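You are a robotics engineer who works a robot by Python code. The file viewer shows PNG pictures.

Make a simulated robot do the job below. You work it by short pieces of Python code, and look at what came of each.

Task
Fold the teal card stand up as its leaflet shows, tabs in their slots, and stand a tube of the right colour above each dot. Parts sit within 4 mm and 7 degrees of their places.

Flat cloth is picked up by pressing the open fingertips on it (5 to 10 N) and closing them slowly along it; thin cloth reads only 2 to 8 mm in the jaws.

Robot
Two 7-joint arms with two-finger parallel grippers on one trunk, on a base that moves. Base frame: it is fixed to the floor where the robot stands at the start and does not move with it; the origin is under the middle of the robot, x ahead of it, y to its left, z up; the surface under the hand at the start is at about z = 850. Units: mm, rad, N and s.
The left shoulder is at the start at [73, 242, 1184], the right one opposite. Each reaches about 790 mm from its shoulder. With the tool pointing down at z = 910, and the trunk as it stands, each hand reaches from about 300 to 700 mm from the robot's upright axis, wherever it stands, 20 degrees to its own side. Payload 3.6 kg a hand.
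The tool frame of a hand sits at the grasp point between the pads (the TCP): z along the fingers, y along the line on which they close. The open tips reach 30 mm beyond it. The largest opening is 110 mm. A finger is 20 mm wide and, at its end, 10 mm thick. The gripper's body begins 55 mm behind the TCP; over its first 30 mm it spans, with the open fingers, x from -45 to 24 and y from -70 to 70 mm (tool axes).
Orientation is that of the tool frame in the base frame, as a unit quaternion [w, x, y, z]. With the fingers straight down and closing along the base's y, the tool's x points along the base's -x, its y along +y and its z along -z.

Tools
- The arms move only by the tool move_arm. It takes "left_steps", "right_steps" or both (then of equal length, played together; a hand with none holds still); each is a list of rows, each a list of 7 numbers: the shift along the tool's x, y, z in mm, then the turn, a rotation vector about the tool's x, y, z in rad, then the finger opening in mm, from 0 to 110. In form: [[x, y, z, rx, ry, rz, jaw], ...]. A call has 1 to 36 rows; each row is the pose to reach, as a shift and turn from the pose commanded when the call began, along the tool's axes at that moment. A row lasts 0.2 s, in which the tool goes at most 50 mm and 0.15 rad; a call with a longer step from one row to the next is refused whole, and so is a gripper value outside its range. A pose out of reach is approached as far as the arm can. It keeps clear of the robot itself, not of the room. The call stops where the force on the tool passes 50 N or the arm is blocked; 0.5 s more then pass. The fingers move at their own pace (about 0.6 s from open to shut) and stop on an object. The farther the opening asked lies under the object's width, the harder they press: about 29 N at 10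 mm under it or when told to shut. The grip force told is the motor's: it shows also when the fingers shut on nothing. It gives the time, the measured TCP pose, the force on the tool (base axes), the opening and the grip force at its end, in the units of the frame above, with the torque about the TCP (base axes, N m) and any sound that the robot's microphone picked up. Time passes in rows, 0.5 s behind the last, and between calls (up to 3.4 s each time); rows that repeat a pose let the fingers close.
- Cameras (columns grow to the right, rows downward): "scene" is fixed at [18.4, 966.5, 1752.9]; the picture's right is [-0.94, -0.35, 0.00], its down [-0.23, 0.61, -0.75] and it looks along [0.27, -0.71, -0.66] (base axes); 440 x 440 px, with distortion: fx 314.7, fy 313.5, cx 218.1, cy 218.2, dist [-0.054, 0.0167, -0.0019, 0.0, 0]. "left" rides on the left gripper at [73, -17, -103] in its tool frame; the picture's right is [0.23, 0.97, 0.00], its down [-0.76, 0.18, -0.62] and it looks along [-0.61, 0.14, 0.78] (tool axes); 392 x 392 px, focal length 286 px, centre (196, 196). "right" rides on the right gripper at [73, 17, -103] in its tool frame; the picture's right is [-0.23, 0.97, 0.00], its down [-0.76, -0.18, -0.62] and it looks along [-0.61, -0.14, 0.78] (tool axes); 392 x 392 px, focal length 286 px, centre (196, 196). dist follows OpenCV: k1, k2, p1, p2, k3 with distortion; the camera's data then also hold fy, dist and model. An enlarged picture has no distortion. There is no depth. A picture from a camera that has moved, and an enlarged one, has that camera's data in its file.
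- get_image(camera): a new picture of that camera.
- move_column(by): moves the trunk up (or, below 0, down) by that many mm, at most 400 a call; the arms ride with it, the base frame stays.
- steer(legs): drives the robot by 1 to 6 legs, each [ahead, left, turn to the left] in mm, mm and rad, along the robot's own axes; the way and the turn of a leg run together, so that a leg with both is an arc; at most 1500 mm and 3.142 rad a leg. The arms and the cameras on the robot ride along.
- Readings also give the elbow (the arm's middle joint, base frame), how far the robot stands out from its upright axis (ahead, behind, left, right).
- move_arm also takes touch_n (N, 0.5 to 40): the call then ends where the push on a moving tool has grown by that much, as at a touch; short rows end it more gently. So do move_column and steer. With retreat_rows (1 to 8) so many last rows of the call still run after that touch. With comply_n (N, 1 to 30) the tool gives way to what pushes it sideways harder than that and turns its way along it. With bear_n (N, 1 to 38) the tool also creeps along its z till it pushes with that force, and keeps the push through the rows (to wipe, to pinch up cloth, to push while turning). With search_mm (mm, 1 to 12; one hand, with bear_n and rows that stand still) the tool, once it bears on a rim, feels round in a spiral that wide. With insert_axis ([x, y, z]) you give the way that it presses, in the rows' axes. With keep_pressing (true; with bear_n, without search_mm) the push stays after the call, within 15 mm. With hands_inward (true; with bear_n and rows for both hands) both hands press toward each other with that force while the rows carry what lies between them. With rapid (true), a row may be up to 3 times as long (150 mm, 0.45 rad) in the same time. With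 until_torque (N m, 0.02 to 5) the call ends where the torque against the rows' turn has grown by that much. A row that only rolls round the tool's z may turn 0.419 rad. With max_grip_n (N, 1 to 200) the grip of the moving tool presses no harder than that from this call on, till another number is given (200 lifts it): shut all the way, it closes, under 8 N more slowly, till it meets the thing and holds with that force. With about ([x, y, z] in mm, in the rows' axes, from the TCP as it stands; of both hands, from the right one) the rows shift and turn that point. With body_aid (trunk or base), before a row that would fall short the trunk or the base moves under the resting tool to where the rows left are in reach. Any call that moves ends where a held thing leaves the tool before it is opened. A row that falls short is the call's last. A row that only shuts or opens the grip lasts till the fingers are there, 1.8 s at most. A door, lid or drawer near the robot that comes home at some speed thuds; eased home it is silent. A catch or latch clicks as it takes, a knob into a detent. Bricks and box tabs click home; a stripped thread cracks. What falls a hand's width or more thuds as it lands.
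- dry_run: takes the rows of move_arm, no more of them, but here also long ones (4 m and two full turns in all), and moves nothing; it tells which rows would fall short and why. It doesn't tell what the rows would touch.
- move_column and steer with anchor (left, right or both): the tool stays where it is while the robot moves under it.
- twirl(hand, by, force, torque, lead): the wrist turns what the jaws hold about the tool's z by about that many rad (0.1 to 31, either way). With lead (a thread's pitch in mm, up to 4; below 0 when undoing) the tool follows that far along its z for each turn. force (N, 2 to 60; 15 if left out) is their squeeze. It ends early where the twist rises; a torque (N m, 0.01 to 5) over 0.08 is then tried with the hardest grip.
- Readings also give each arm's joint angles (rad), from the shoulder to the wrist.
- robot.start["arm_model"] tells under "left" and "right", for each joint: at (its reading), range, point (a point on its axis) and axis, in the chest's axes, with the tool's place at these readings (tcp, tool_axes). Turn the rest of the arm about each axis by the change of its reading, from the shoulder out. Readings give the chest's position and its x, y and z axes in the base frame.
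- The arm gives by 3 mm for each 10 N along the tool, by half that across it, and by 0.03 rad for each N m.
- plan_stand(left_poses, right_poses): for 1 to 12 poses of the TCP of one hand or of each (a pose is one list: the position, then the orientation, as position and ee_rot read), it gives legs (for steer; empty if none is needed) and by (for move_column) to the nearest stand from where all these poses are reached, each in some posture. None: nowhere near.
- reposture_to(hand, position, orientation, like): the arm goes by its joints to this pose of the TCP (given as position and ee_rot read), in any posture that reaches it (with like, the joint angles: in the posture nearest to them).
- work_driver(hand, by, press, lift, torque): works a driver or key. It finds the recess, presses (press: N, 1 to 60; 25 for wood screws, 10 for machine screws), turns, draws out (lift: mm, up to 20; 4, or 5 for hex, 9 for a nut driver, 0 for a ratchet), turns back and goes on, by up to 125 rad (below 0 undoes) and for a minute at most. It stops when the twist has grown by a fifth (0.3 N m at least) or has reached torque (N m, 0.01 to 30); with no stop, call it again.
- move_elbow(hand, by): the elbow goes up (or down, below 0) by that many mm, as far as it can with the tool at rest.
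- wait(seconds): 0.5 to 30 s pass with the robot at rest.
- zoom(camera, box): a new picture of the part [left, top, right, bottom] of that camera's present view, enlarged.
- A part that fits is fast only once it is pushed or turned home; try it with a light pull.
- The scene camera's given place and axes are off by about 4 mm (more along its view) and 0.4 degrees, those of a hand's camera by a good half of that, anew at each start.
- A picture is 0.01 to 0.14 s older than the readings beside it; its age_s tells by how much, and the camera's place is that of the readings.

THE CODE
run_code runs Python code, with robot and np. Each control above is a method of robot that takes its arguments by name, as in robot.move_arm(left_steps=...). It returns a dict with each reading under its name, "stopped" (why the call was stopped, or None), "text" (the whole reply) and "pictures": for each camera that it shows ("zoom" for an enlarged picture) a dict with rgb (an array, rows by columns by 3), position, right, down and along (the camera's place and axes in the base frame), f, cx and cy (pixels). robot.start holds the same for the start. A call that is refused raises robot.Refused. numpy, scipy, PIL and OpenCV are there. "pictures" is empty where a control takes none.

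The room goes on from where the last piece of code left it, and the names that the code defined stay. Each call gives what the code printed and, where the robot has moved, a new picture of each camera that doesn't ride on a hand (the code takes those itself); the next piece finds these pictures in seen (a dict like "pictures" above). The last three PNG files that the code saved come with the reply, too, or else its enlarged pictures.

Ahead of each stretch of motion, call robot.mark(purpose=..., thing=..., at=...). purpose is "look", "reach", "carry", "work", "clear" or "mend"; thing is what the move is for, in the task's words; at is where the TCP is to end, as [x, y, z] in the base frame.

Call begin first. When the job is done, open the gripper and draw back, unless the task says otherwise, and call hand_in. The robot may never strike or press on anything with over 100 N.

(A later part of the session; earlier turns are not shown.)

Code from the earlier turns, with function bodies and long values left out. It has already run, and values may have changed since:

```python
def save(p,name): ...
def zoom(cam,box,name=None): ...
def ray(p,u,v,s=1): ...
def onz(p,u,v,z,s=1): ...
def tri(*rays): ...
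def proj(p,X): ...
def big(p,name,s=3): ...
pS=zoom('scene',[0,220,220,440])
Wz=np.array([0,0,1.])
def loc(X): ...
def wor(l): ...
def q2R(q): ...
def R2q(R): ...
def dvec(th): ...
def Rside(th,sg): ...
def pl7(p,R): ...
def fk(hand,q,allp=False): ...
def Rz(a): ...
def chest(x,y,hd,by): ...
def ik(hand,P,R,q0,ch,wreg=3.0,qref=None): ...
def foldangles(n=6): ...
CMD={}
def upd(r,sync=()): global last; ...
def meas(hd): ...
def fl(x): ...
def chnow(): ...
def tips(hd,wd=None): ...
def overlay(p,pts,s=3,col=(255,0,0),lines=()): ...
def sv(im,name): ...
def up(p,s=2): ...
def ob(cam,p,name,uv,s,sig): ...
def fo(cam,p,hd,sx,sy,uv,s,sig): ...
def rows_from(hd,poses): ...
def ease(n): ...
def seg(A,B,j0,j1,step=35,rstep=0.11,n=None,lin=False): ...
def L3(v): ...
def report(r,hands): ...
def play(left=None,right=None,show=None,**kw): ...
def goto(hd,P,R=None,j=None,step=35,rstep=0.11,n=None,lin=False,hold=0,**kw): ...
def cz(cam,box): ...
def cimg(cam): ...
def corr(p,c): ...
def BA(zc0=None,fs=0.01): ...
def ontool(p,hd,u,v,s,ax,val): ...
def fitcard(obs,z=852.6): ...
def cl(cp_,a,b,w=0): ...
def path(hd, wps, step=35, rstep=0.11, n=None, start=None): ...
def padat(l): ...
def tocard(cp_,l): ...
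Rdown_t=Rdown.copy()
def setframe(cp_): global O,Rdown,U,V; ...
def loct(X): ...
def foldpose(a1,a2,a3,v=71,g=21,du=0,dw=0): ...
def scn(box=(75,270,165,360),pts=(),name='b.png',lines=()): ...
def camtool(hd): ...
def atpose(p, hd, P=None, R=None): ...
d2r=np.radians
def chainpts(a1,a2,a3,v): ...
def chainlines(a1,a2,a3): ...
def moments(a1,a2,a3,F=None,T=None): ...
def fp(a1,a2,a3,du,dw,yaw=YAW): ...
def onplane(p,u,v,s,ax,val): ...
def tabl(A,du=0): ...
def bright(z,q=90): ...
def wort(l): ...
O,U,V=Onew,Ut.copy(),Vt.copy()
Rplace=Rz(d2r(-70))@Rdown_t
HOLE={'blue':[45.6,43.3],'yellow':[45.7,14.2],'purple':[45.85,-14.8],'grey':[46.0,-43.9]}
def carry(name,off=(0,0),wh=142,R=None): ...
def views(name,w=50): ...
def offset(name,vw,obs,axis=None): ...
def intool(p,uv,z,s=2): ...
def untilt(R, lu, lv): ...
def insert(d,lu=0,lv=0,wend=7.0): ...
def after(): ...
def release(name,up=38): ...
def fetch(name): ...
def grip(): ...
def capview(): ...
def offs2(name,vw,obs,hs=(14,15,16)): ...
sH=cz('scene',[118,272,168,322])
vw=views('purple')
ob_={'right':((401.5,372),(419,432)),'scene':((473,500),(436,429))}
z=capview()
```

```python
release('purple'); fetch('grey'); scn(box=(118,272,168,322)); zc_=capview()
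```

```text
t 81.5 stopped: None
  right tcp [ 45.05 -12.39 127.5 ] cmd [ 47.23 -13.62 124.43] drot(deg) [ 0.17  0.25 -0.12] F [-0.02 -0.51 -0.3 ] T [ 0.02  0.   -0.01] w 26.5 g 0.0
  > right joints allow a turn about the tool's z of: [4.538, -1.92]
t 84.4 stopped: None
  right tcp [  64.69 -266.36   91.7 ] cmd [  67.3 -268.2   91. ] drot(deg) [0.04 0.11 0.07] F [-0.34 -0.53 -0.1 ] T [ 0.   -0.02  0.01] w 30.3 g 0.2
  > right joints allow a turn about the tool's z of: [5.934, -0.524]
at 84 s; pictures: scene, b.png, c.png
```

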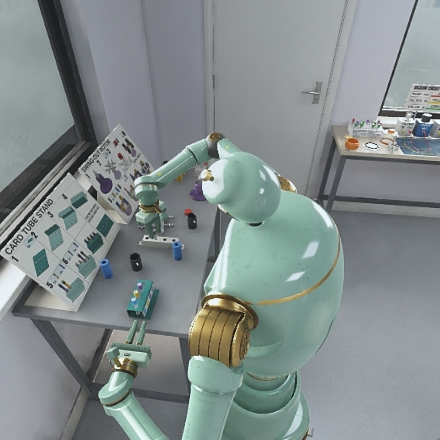

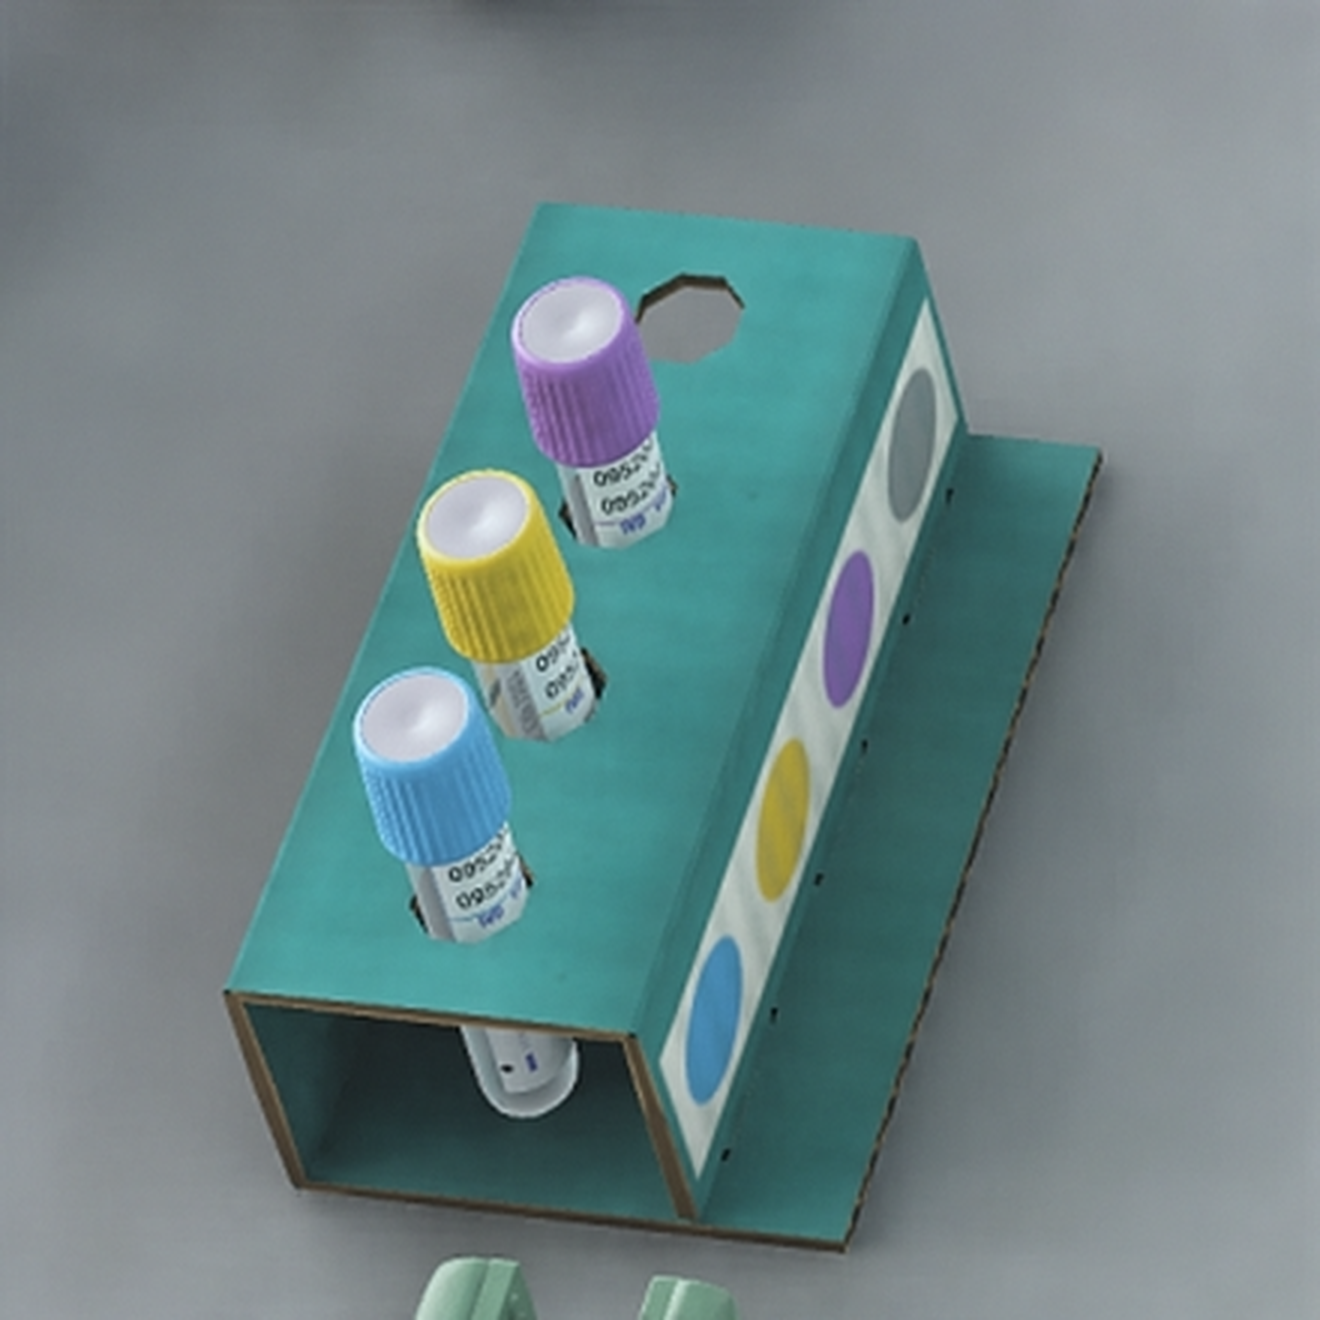

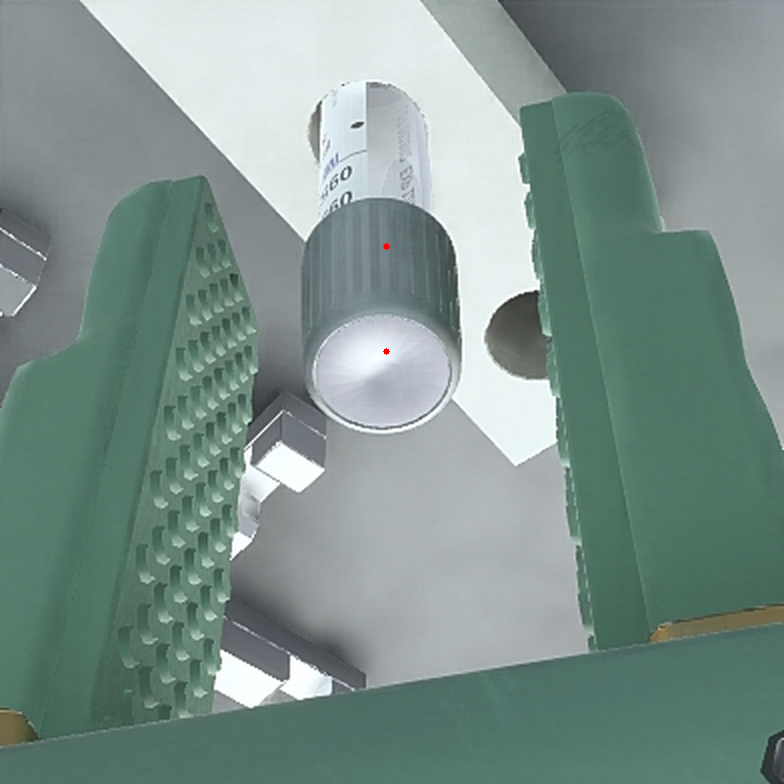

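```python
sH=cz('scene',[118,272,168,322])
HOLE['grey']=list(loc(onz(sH,687,319,895,3))[:2]-[0.6,0]); print(np.array(HOLE['grey']))
e=intool(zc_,(382,371),6.5); print(e)
P,R=CMD['right']; P2=P+R@[e[0]+0.5,e[1]+0.3,0]
play(right=[(P2,R,22),(P2,R,0)],max_grip_n=14)
r=carry('grey',off=(1.3,-0.3),wh=140,R=untilt(Rplace,0.6,1.2))
vw=views('grey')
z=zoom('right',[120,110,270,260]); sv(overlay(atpose(z,'right'),[[0,0,6.5],[0,0,25]],2),'b.png')
```

```text
[ 46.31 -42.35]
[-2.11 -0.92  6.5 ]
t 85.4 stopped: None
  right tcp [  67.04 -268.07   93.1 ] cmd [  68.5  -269.44   91.  ] drot(deg) [0.08 0.22 0.07] F [-0.1 -0.8 -0.3] T [ 0.    0.   -0.01] w 14.6 g 12.1
  > right joints allow a turn about the tool's z of: [5.934, -0.524]
t 88.2 stopped: None
  right tcp [ 46.5  -41.91 141.1 ] cmd [ 47.61 -42.65 140.  ] drot(deg) [0.04 0.1  0.04] F [-0.17 -0.68  0.  ] T [-0.03  0.01  0.01] w 14.6 g 11.8
  > right joints allow a turn about the tool's z of: [4.712, -1.745]
at 88 s; pictures: scene, a.png, c.png, b.png
```

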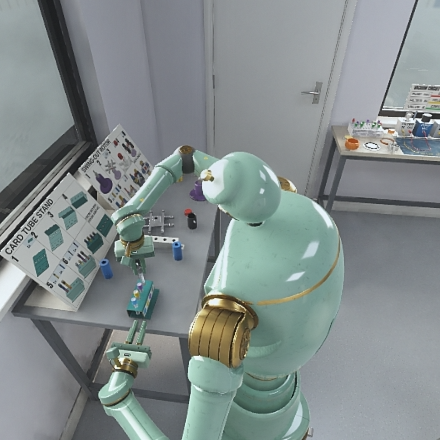

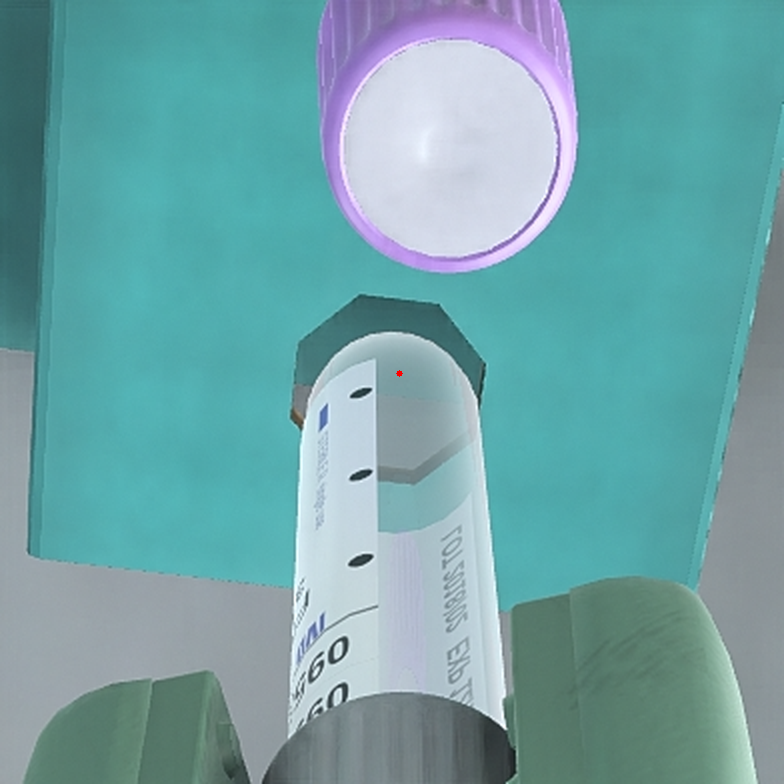

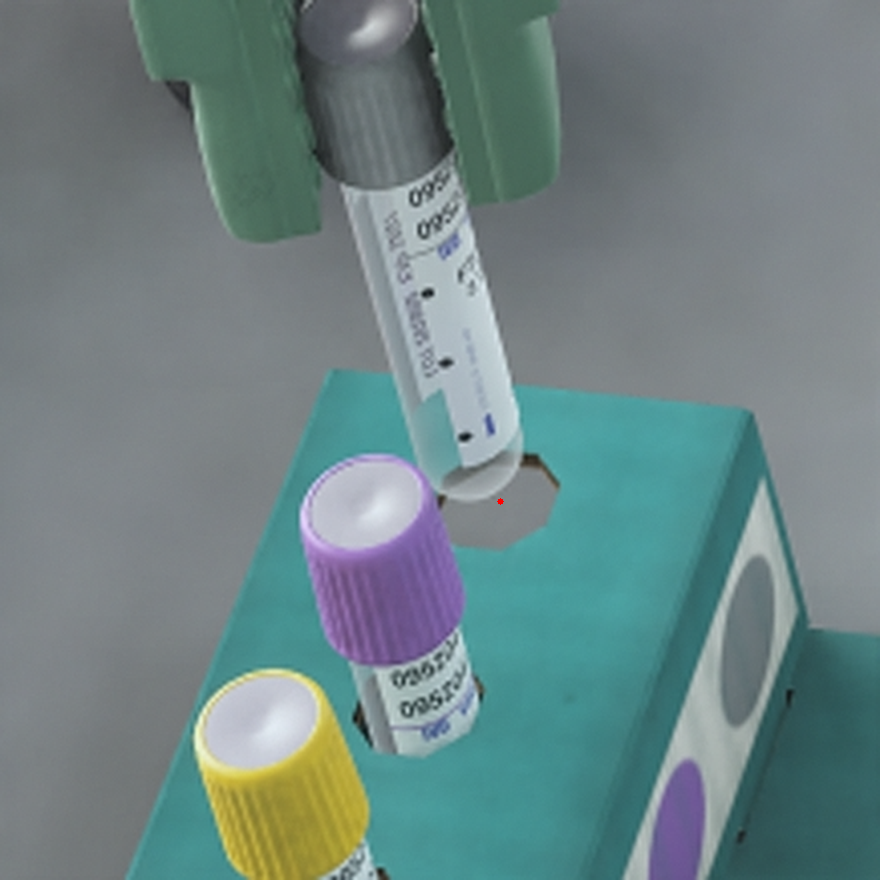

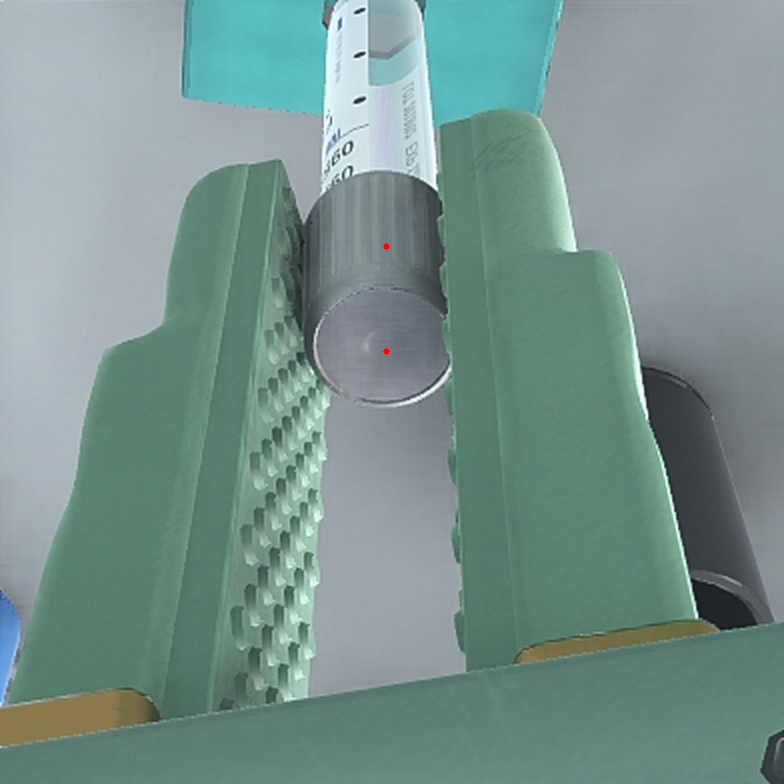

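```python
ob_={'right':((388.5,389),(393,423)),'scene':((496,502),(466,445))}
d=offset('grey',vw,ob_); offs2('grey',vw,ob_); print(intool(z,(383,343),6.5))
```

```text
sphere - hole [-0.18  3.69 15.68] err 0.09 in cmd tool [ 2.98 -1.37 79.37] in meas tool [ 1.88 -0.6  80.46]
right [array([-0.14,  2.96, 14.  ]), array([-0.2 ,  3.36, 15.  ]), array([-0.25,  3.75, 16.  ])]
scene [array([ 0.53,  2.56, 14.  ]), array([ 0.14,  3.28, 15.  ]), array([-0.25,  4.  , 16.  ])]
in tool [-0.38 -1.1  81.2 ]
[ 0.9  -0.12  6.5 ]
at 88 s; pictures: none, as the robot has not moved
```

```python
r=insert([0.0,3.4,15.1],wend=6.8)
after()
```

```text
t 91.1 stopped: None
  right tcp [ 46.21 -44.72  89.2 ] cmd [ 47.61 -46.05  86.7 ] drot(deg) [0.04 0.1  0.25] F [-0.17 -1.09  0.9 ] T [ 0.03 -0.02 -0.02] w 14.5 g 12.0
  > right joints allow a turn about the tool's z of: [4.538, -1.92]
at 91 s; pictures: scene, b.png, a.png
```

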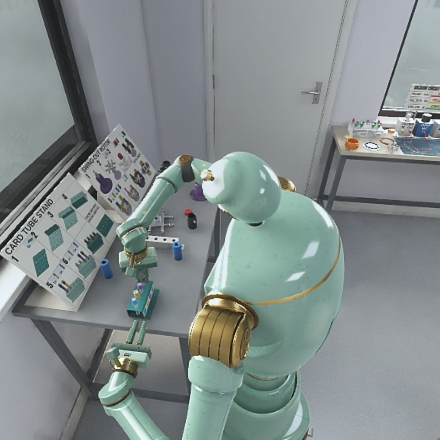

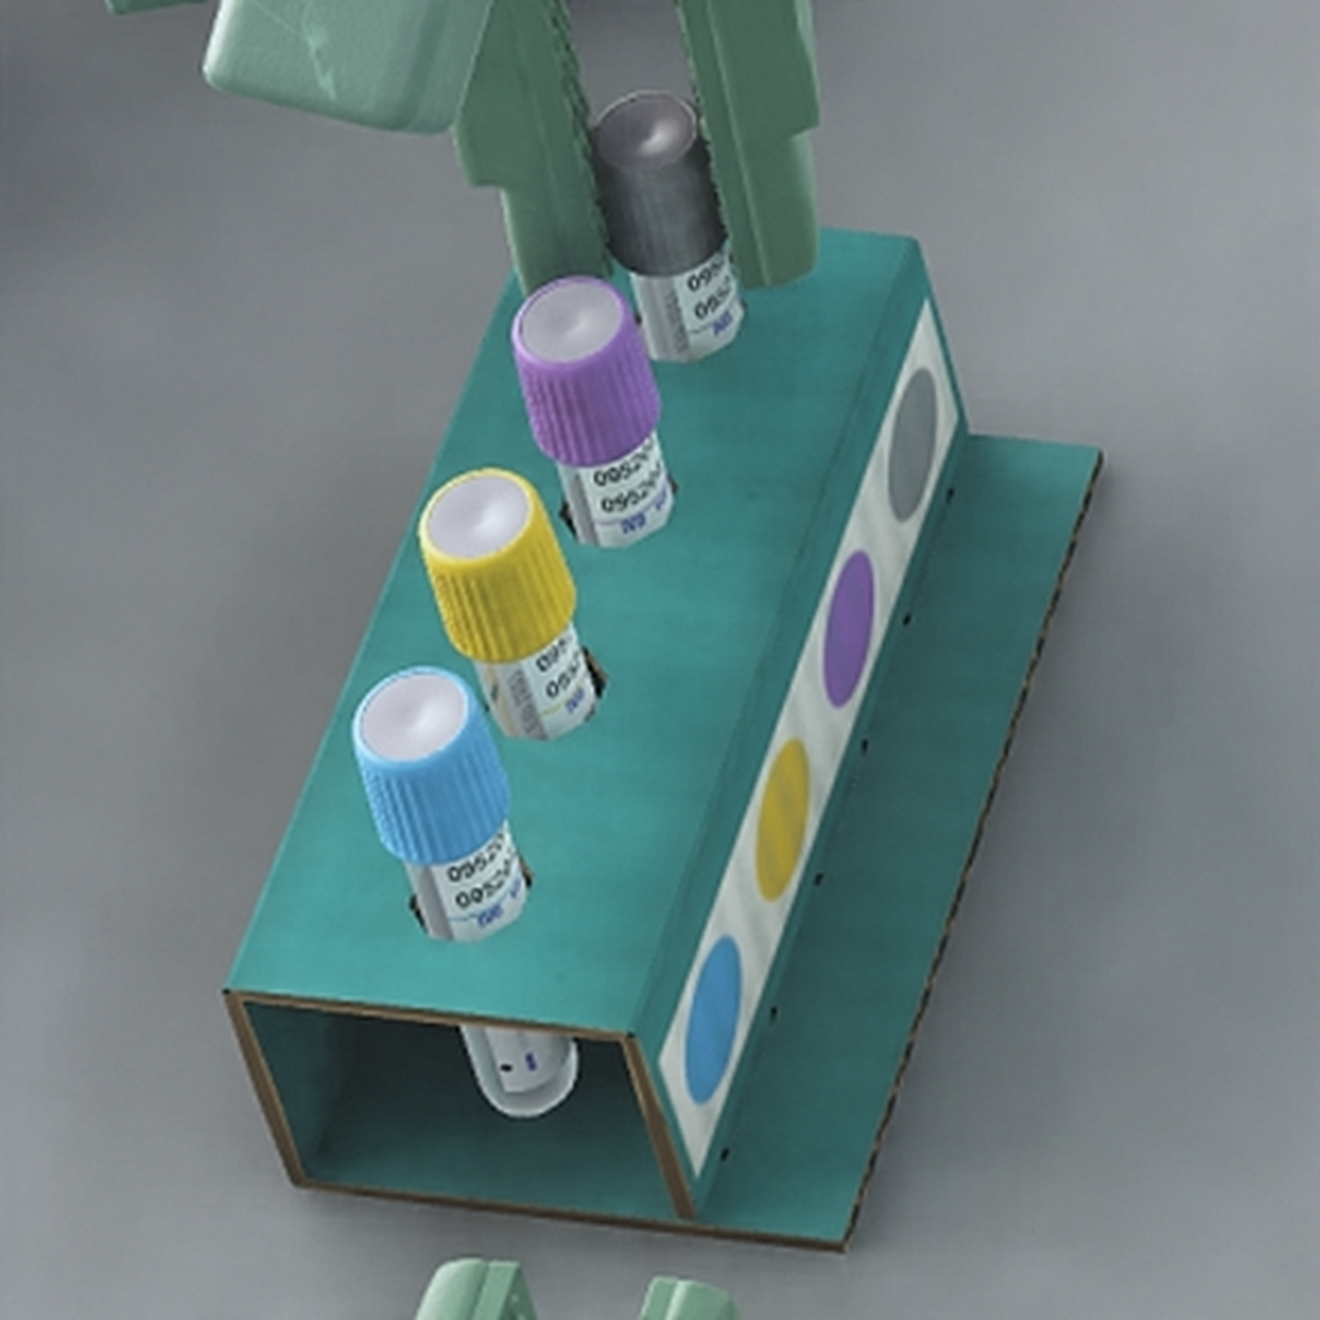

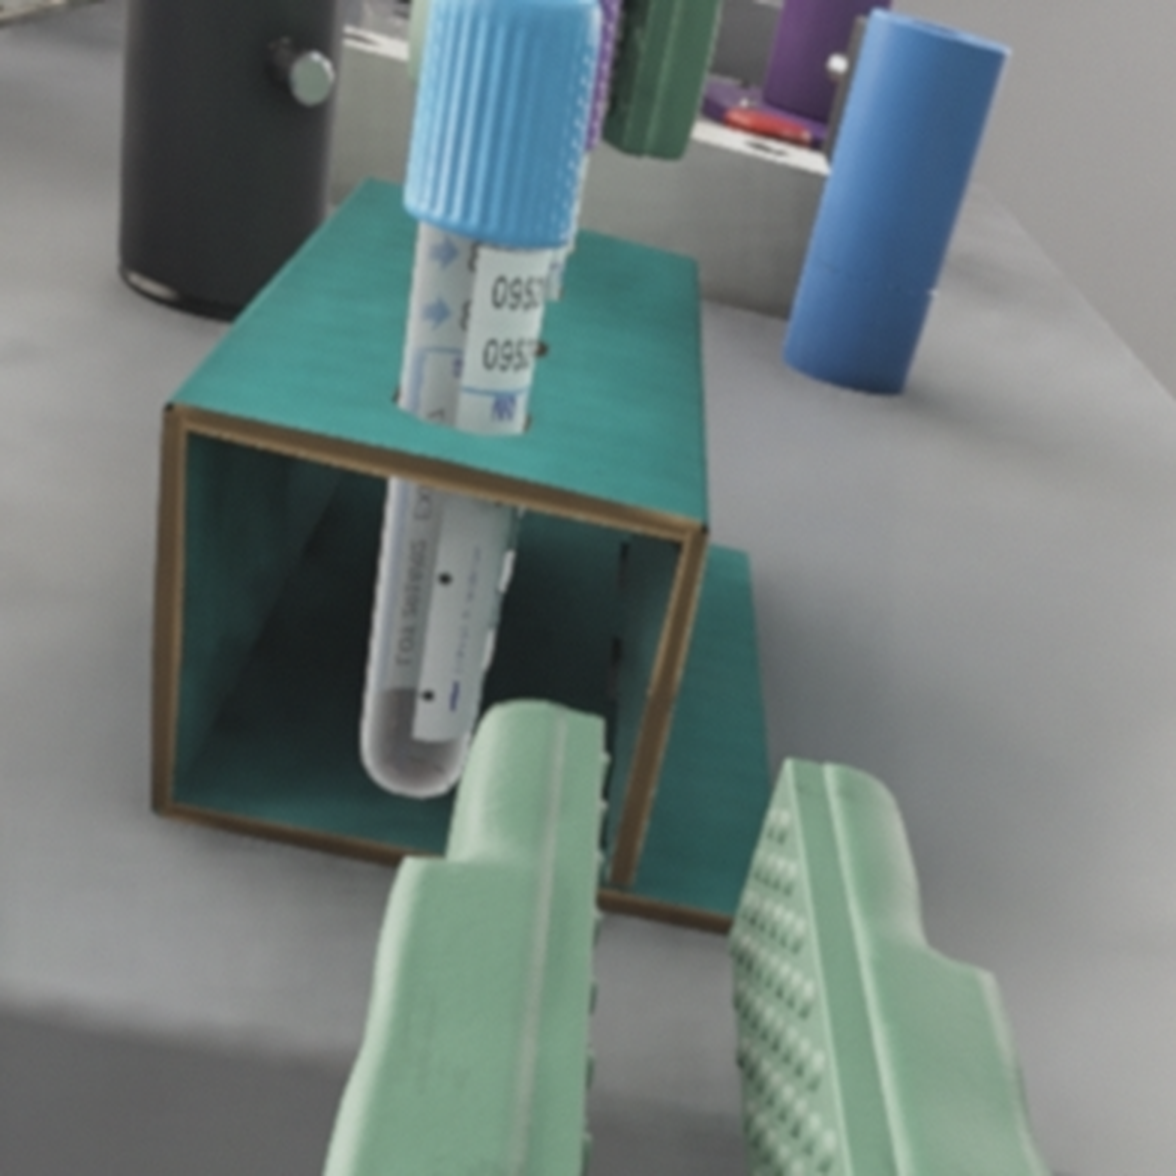

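```python
P,R=CMD['right']; Pe=wor([0,-55,215]); Re=Rz(d2r(-40))@Rdown_t
robot.mark(purpose='clear',thing='grey tube',at=fl(Pe))
rp_=[(P,R,27)]+path('right',[(P+20*Wz,R,27),(P+45*Wz,R,28),(Pe,Re,100)],step=24,start=(P,R,27))
Pl,Rl=CMD['left']
lp_=seg((Pl,Rl),(Pl+90*V+45*Wz-15*U,Rl),15,100,n=len(rp_))
r=play(left=lp_,right=rp_)
sF=scn(box=(116,272,171,327))
lF=cz('left',[85,20,245,180]); big(lF,'a.png',3)
rF=cimg('right'); uv=proj(rF,wor([40,0,40])); print(uv)
uv=np.clip(uv,85,392-85); rF=cz('right',[int(uv[0]-85),int(uv[1]-85),int(uv[0]+85),int(uv[1]+85)]); big(rF,'c.png',3)
```

```text
t 93.4 stopped: None
  left tcp [  4.61 205.    69.9 ] cmd [  4.34 206.38  70.8 ] drot(deg) [0.08 0.16 0.28] F [ 0.73  0.44 -0.3 ] T [-0.01  0.02  0.  ] w 100.1 g 0.1
  right tcp [ -1.95 -56.18 217.  ] cmd [ -0. -55. 215.] drot(deg) [-0.25  0.26  0.22] F [0.12 0.07 0.3 ] T [0.01 0.01 0.  ] w 100.3 g 0.1
  > left joints allow a turn about the tool's z of: [0.873, -5.76]
  > right joints allow a turn about the tool's z of: [5.236, -1.396]
[268.84  52.37]
at 93 s; pictures: scene, b.png, a.png, c.png
```

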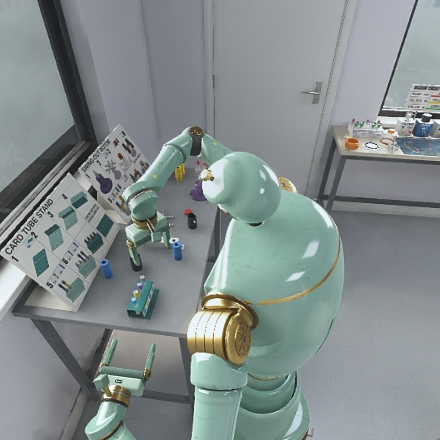

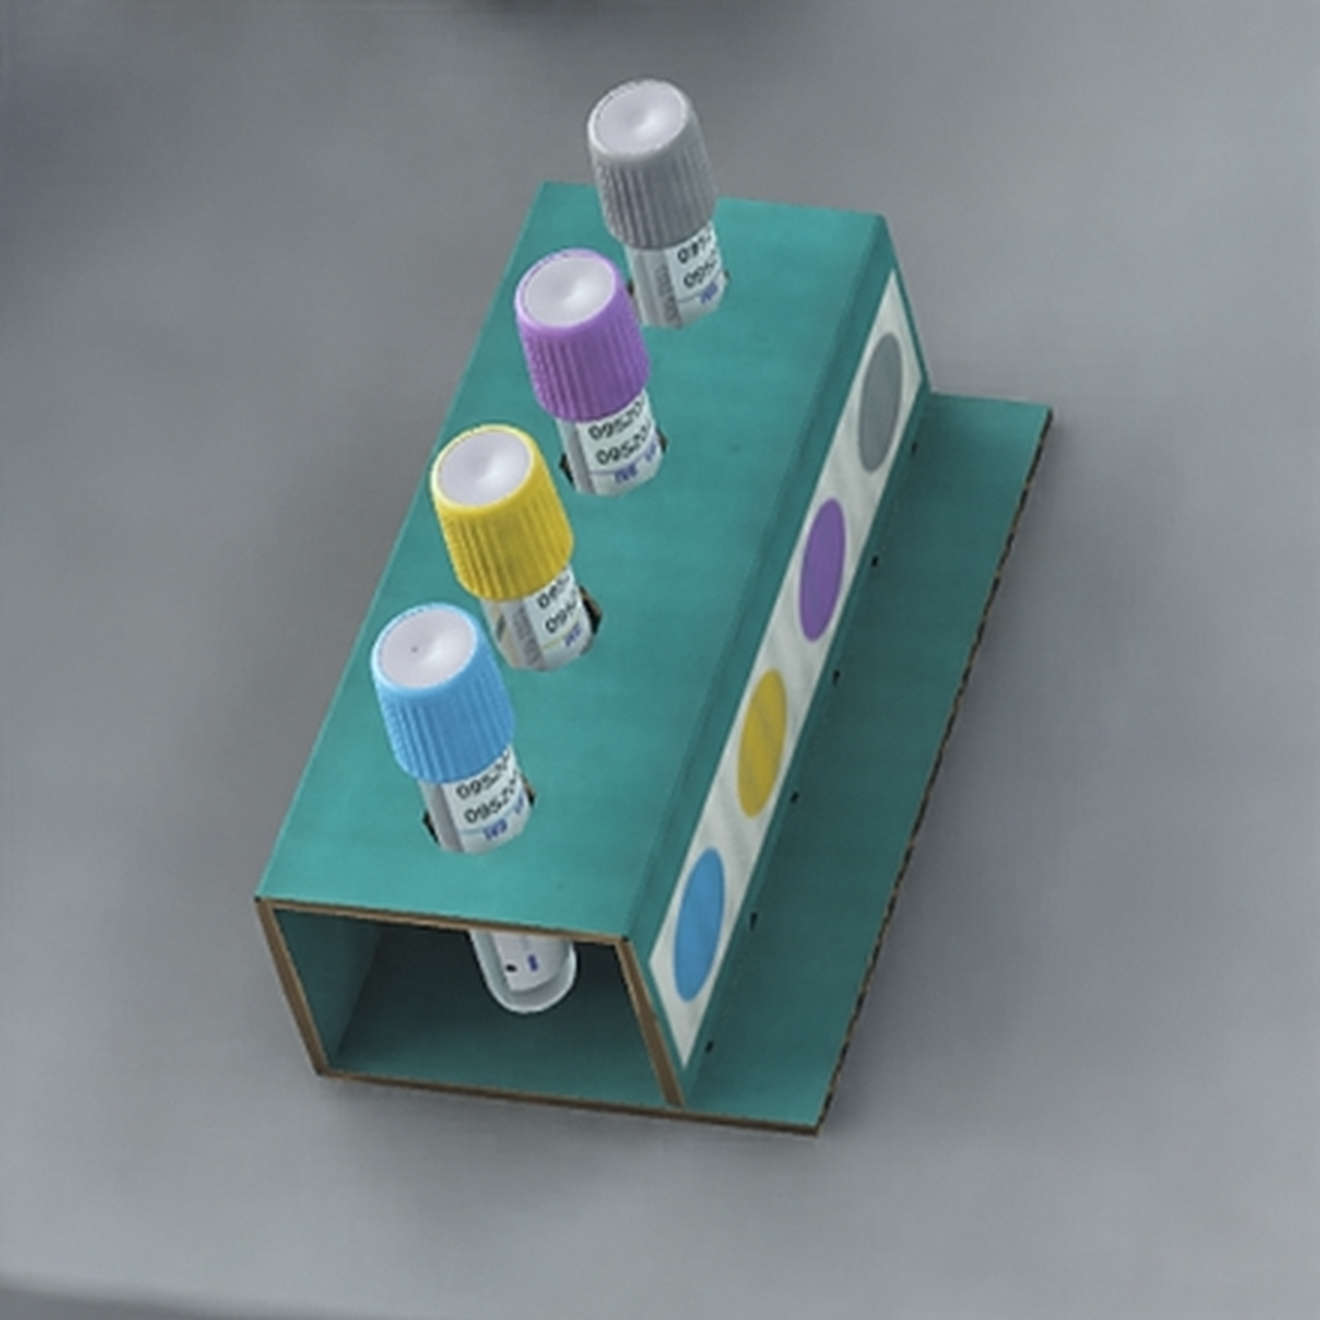

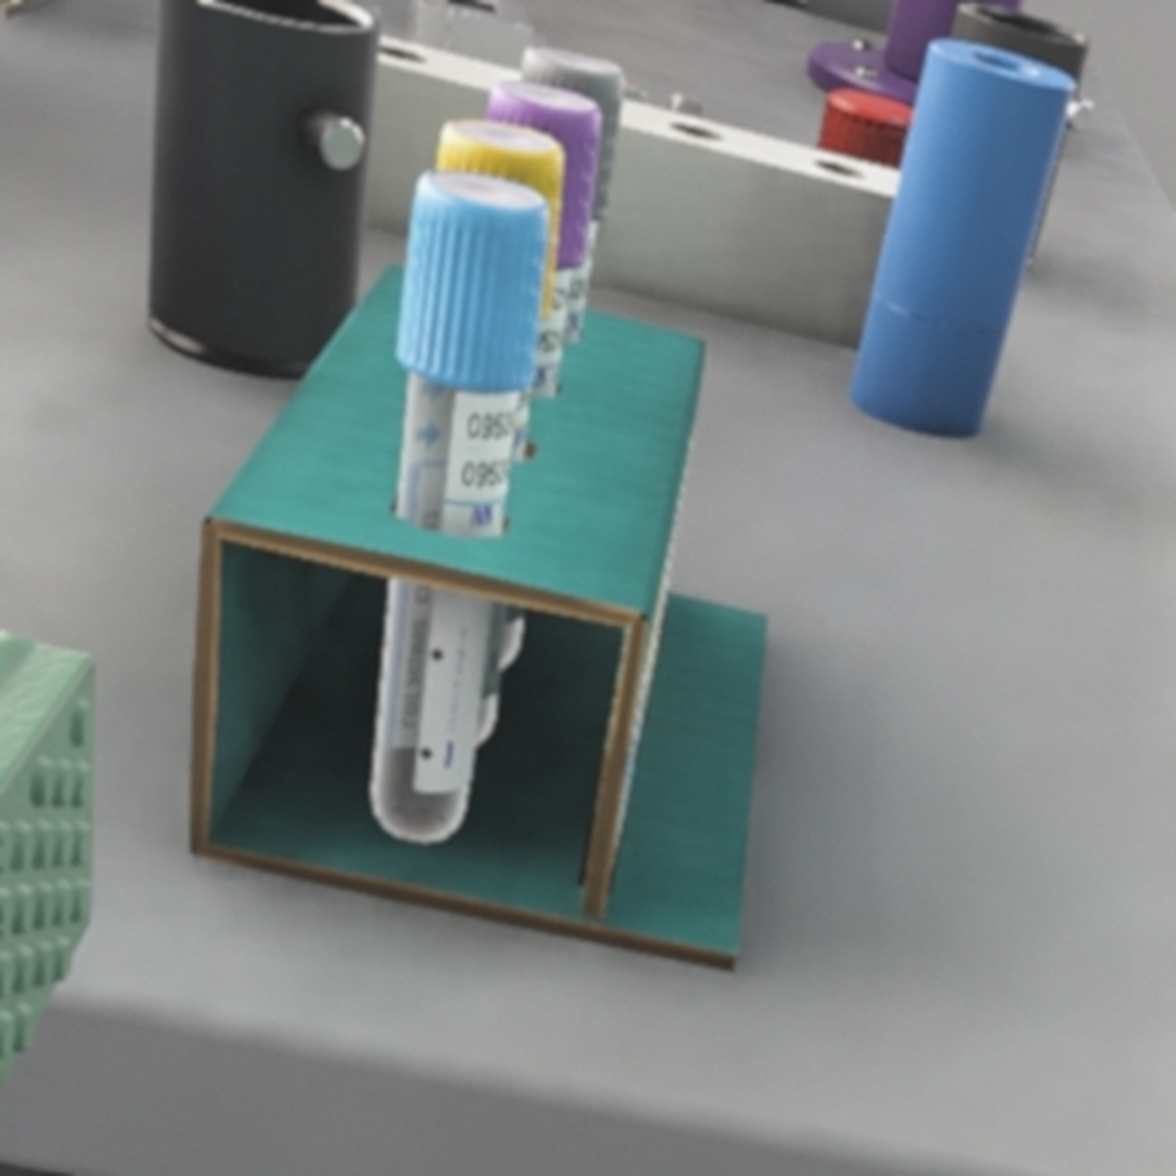

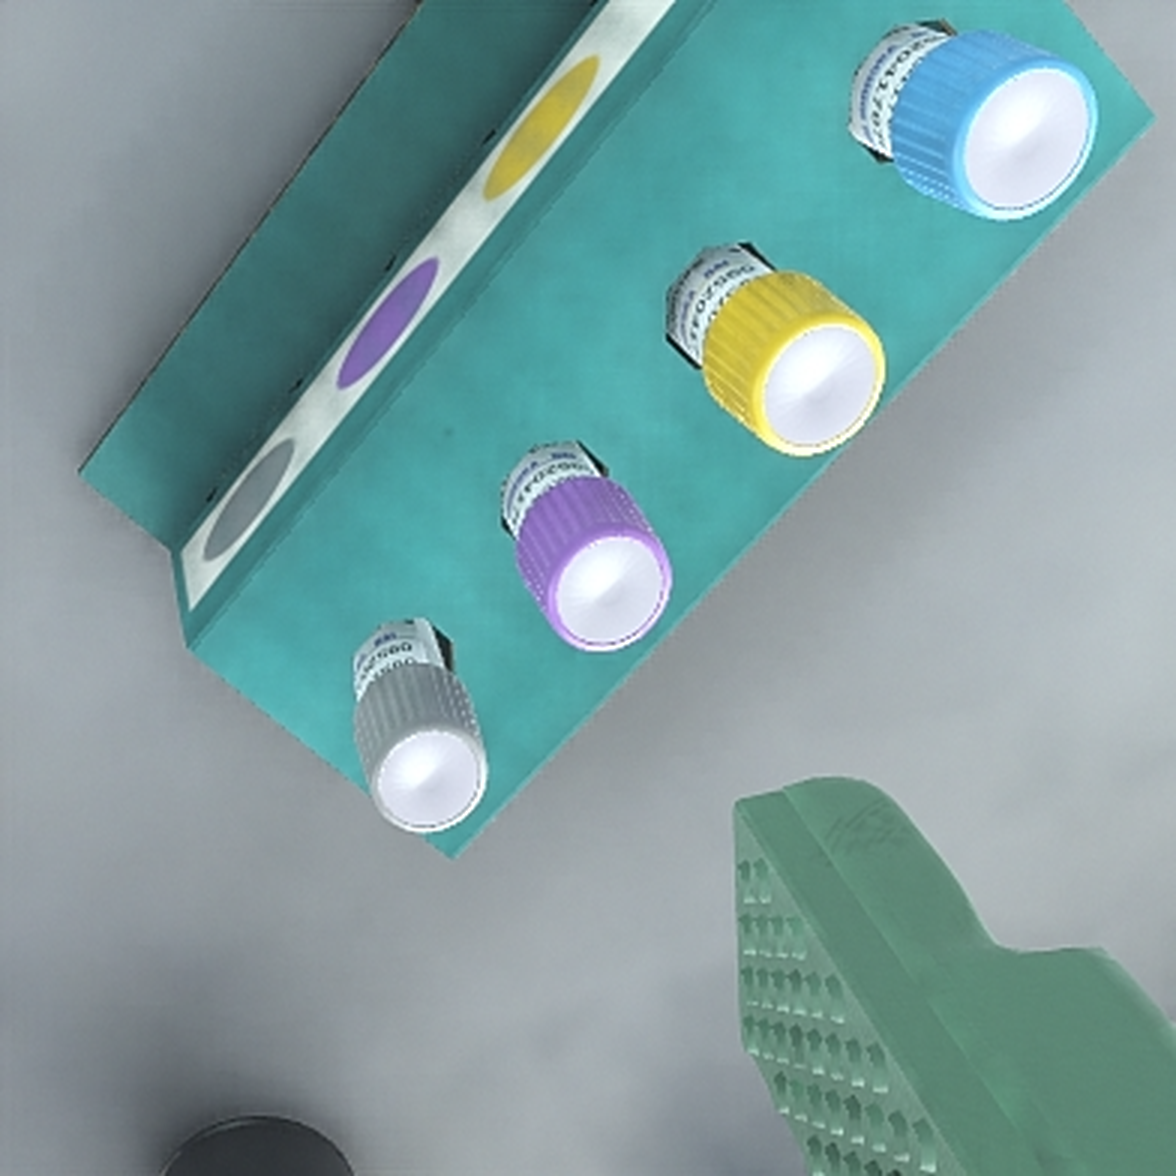

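```python
C_={}
for n,a,b in [('lip',(820,1131),(735,962)),('c1',(322,1072),(200,848)),('c2',(261,903),(213,526)),('c3',(622,941),(637,619)),('foot',(679,1106),(595,917))]:
    C_[n]=onplane(lF,*b,3,1,60.8); print(n,C_[n],onplane(sF,*a,3,1,60.8))
ks=list(C_); ang=[np.degrees(np.arctan2(*(C_[b]-C_[a])[[2,0]])) for a,b in zip(ks,ks[1:])]; print('fold angles',np.diff(ang)%360)
for n,a,b,hh in [('blue',(428,649),(1029,138),(479,809)),('yellow',(486,468),(822,385),(546,627)),('purple',(569,290),(611,589),(613,455)),('grey',(639,118),(430,777),(678,288))]:
    x,e=tri(ray(sF,*a,3),ray(rF,*b,3)); H_=loc(onz(sF,*hh,895,3)); dd=loc(x)-H_
    print(n,'top',loc(x),'hole',H_,'lean',round(np.degrees(np.hypot(dd[0],dd[1])/dd[2]),1),'err',round(e,1))
now=zoom('scene',[0,220,220,440]); sv(np.hstack([up(pS),up(now)]),'a.png')
```

```text
lip [ 1.54 60.8   1.29] [ 2.15 60.8   0.4 ]
c1 [71.14 60.8   1.77] [72.44 60.8   1.68]
c2 [71.71 60.8  43.42] [72.79 60.8  43.08]
c3 [22.34 60.8  43.9 ] [22.93 60.8  43.19]
foot [20.63 60.8   3.62] [21.62 60.8   2.92]
fold angles [88.82 90.24 88.12]
blue top [48.04 43.76 80.73] hole [47.61 44.5  45.  ] lean 1.4 err 0.3
yellow top [49.62 14.94 80.57] hole [47.58 15.36 45.  ] lean 3.3 err 0.2
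purple top [ 47.49 -15.09  80.39] hole [ 47.03 -13.46  45.  ] lean 2.8 err 0.4
grey top [ 46.75 -45.35  80.07] hole [ 46.48 -42.63  45.  ] lean 4.5 err 0.5
at 93 s; pictures: a.png
```

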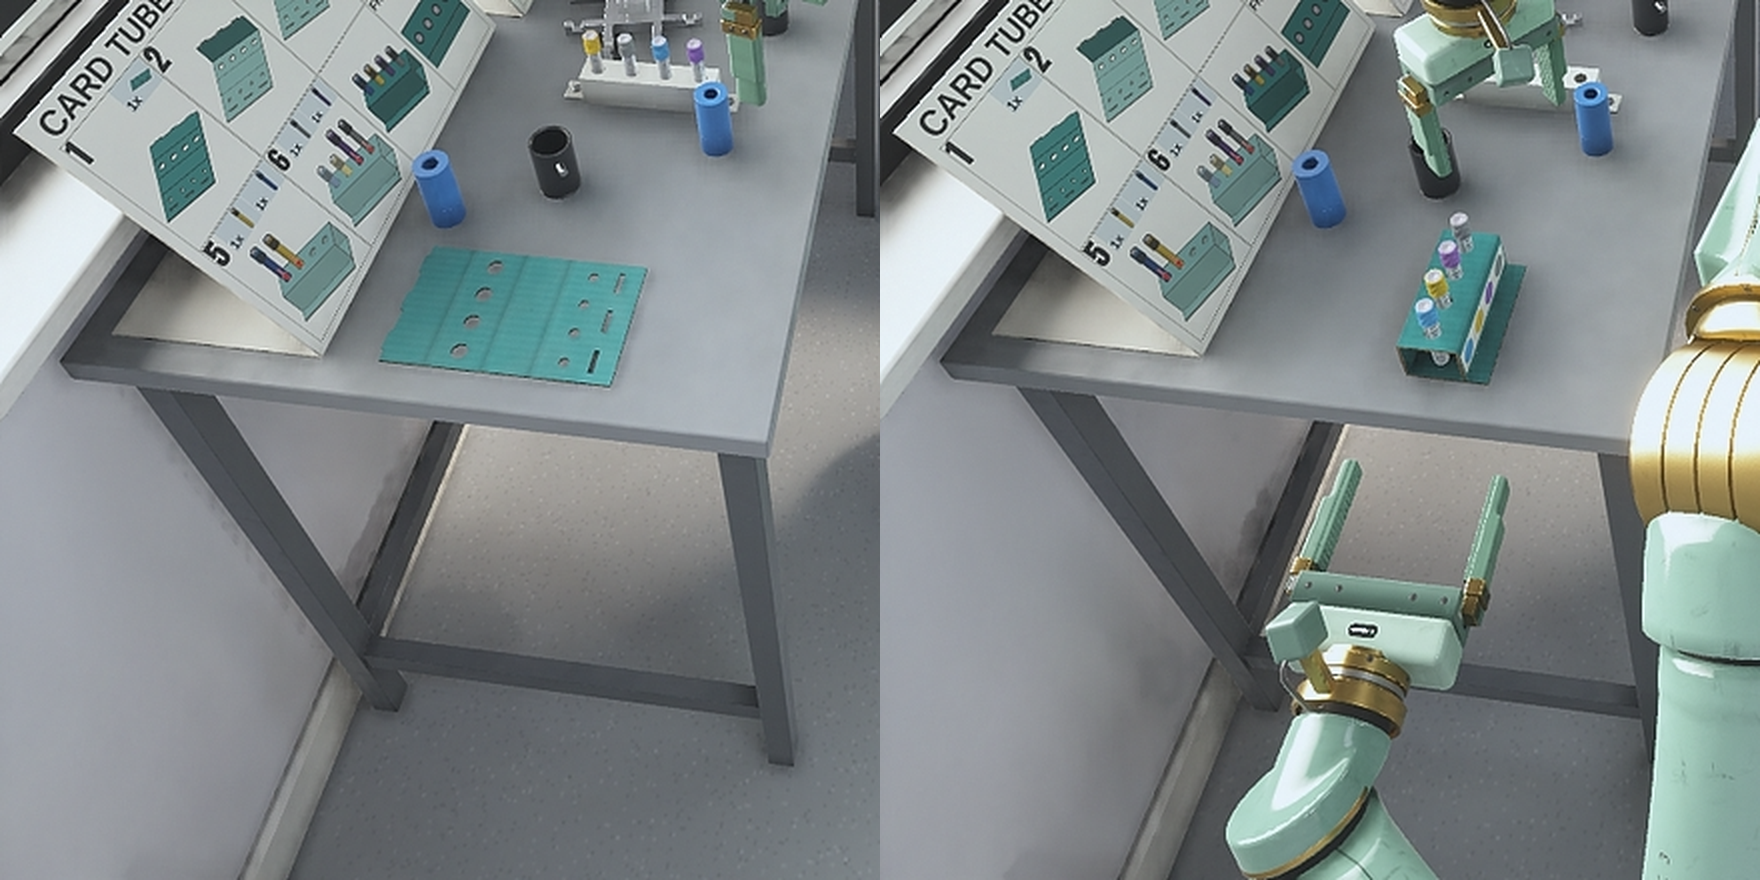

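Request:
hand_in()

```text
Handed in.
```

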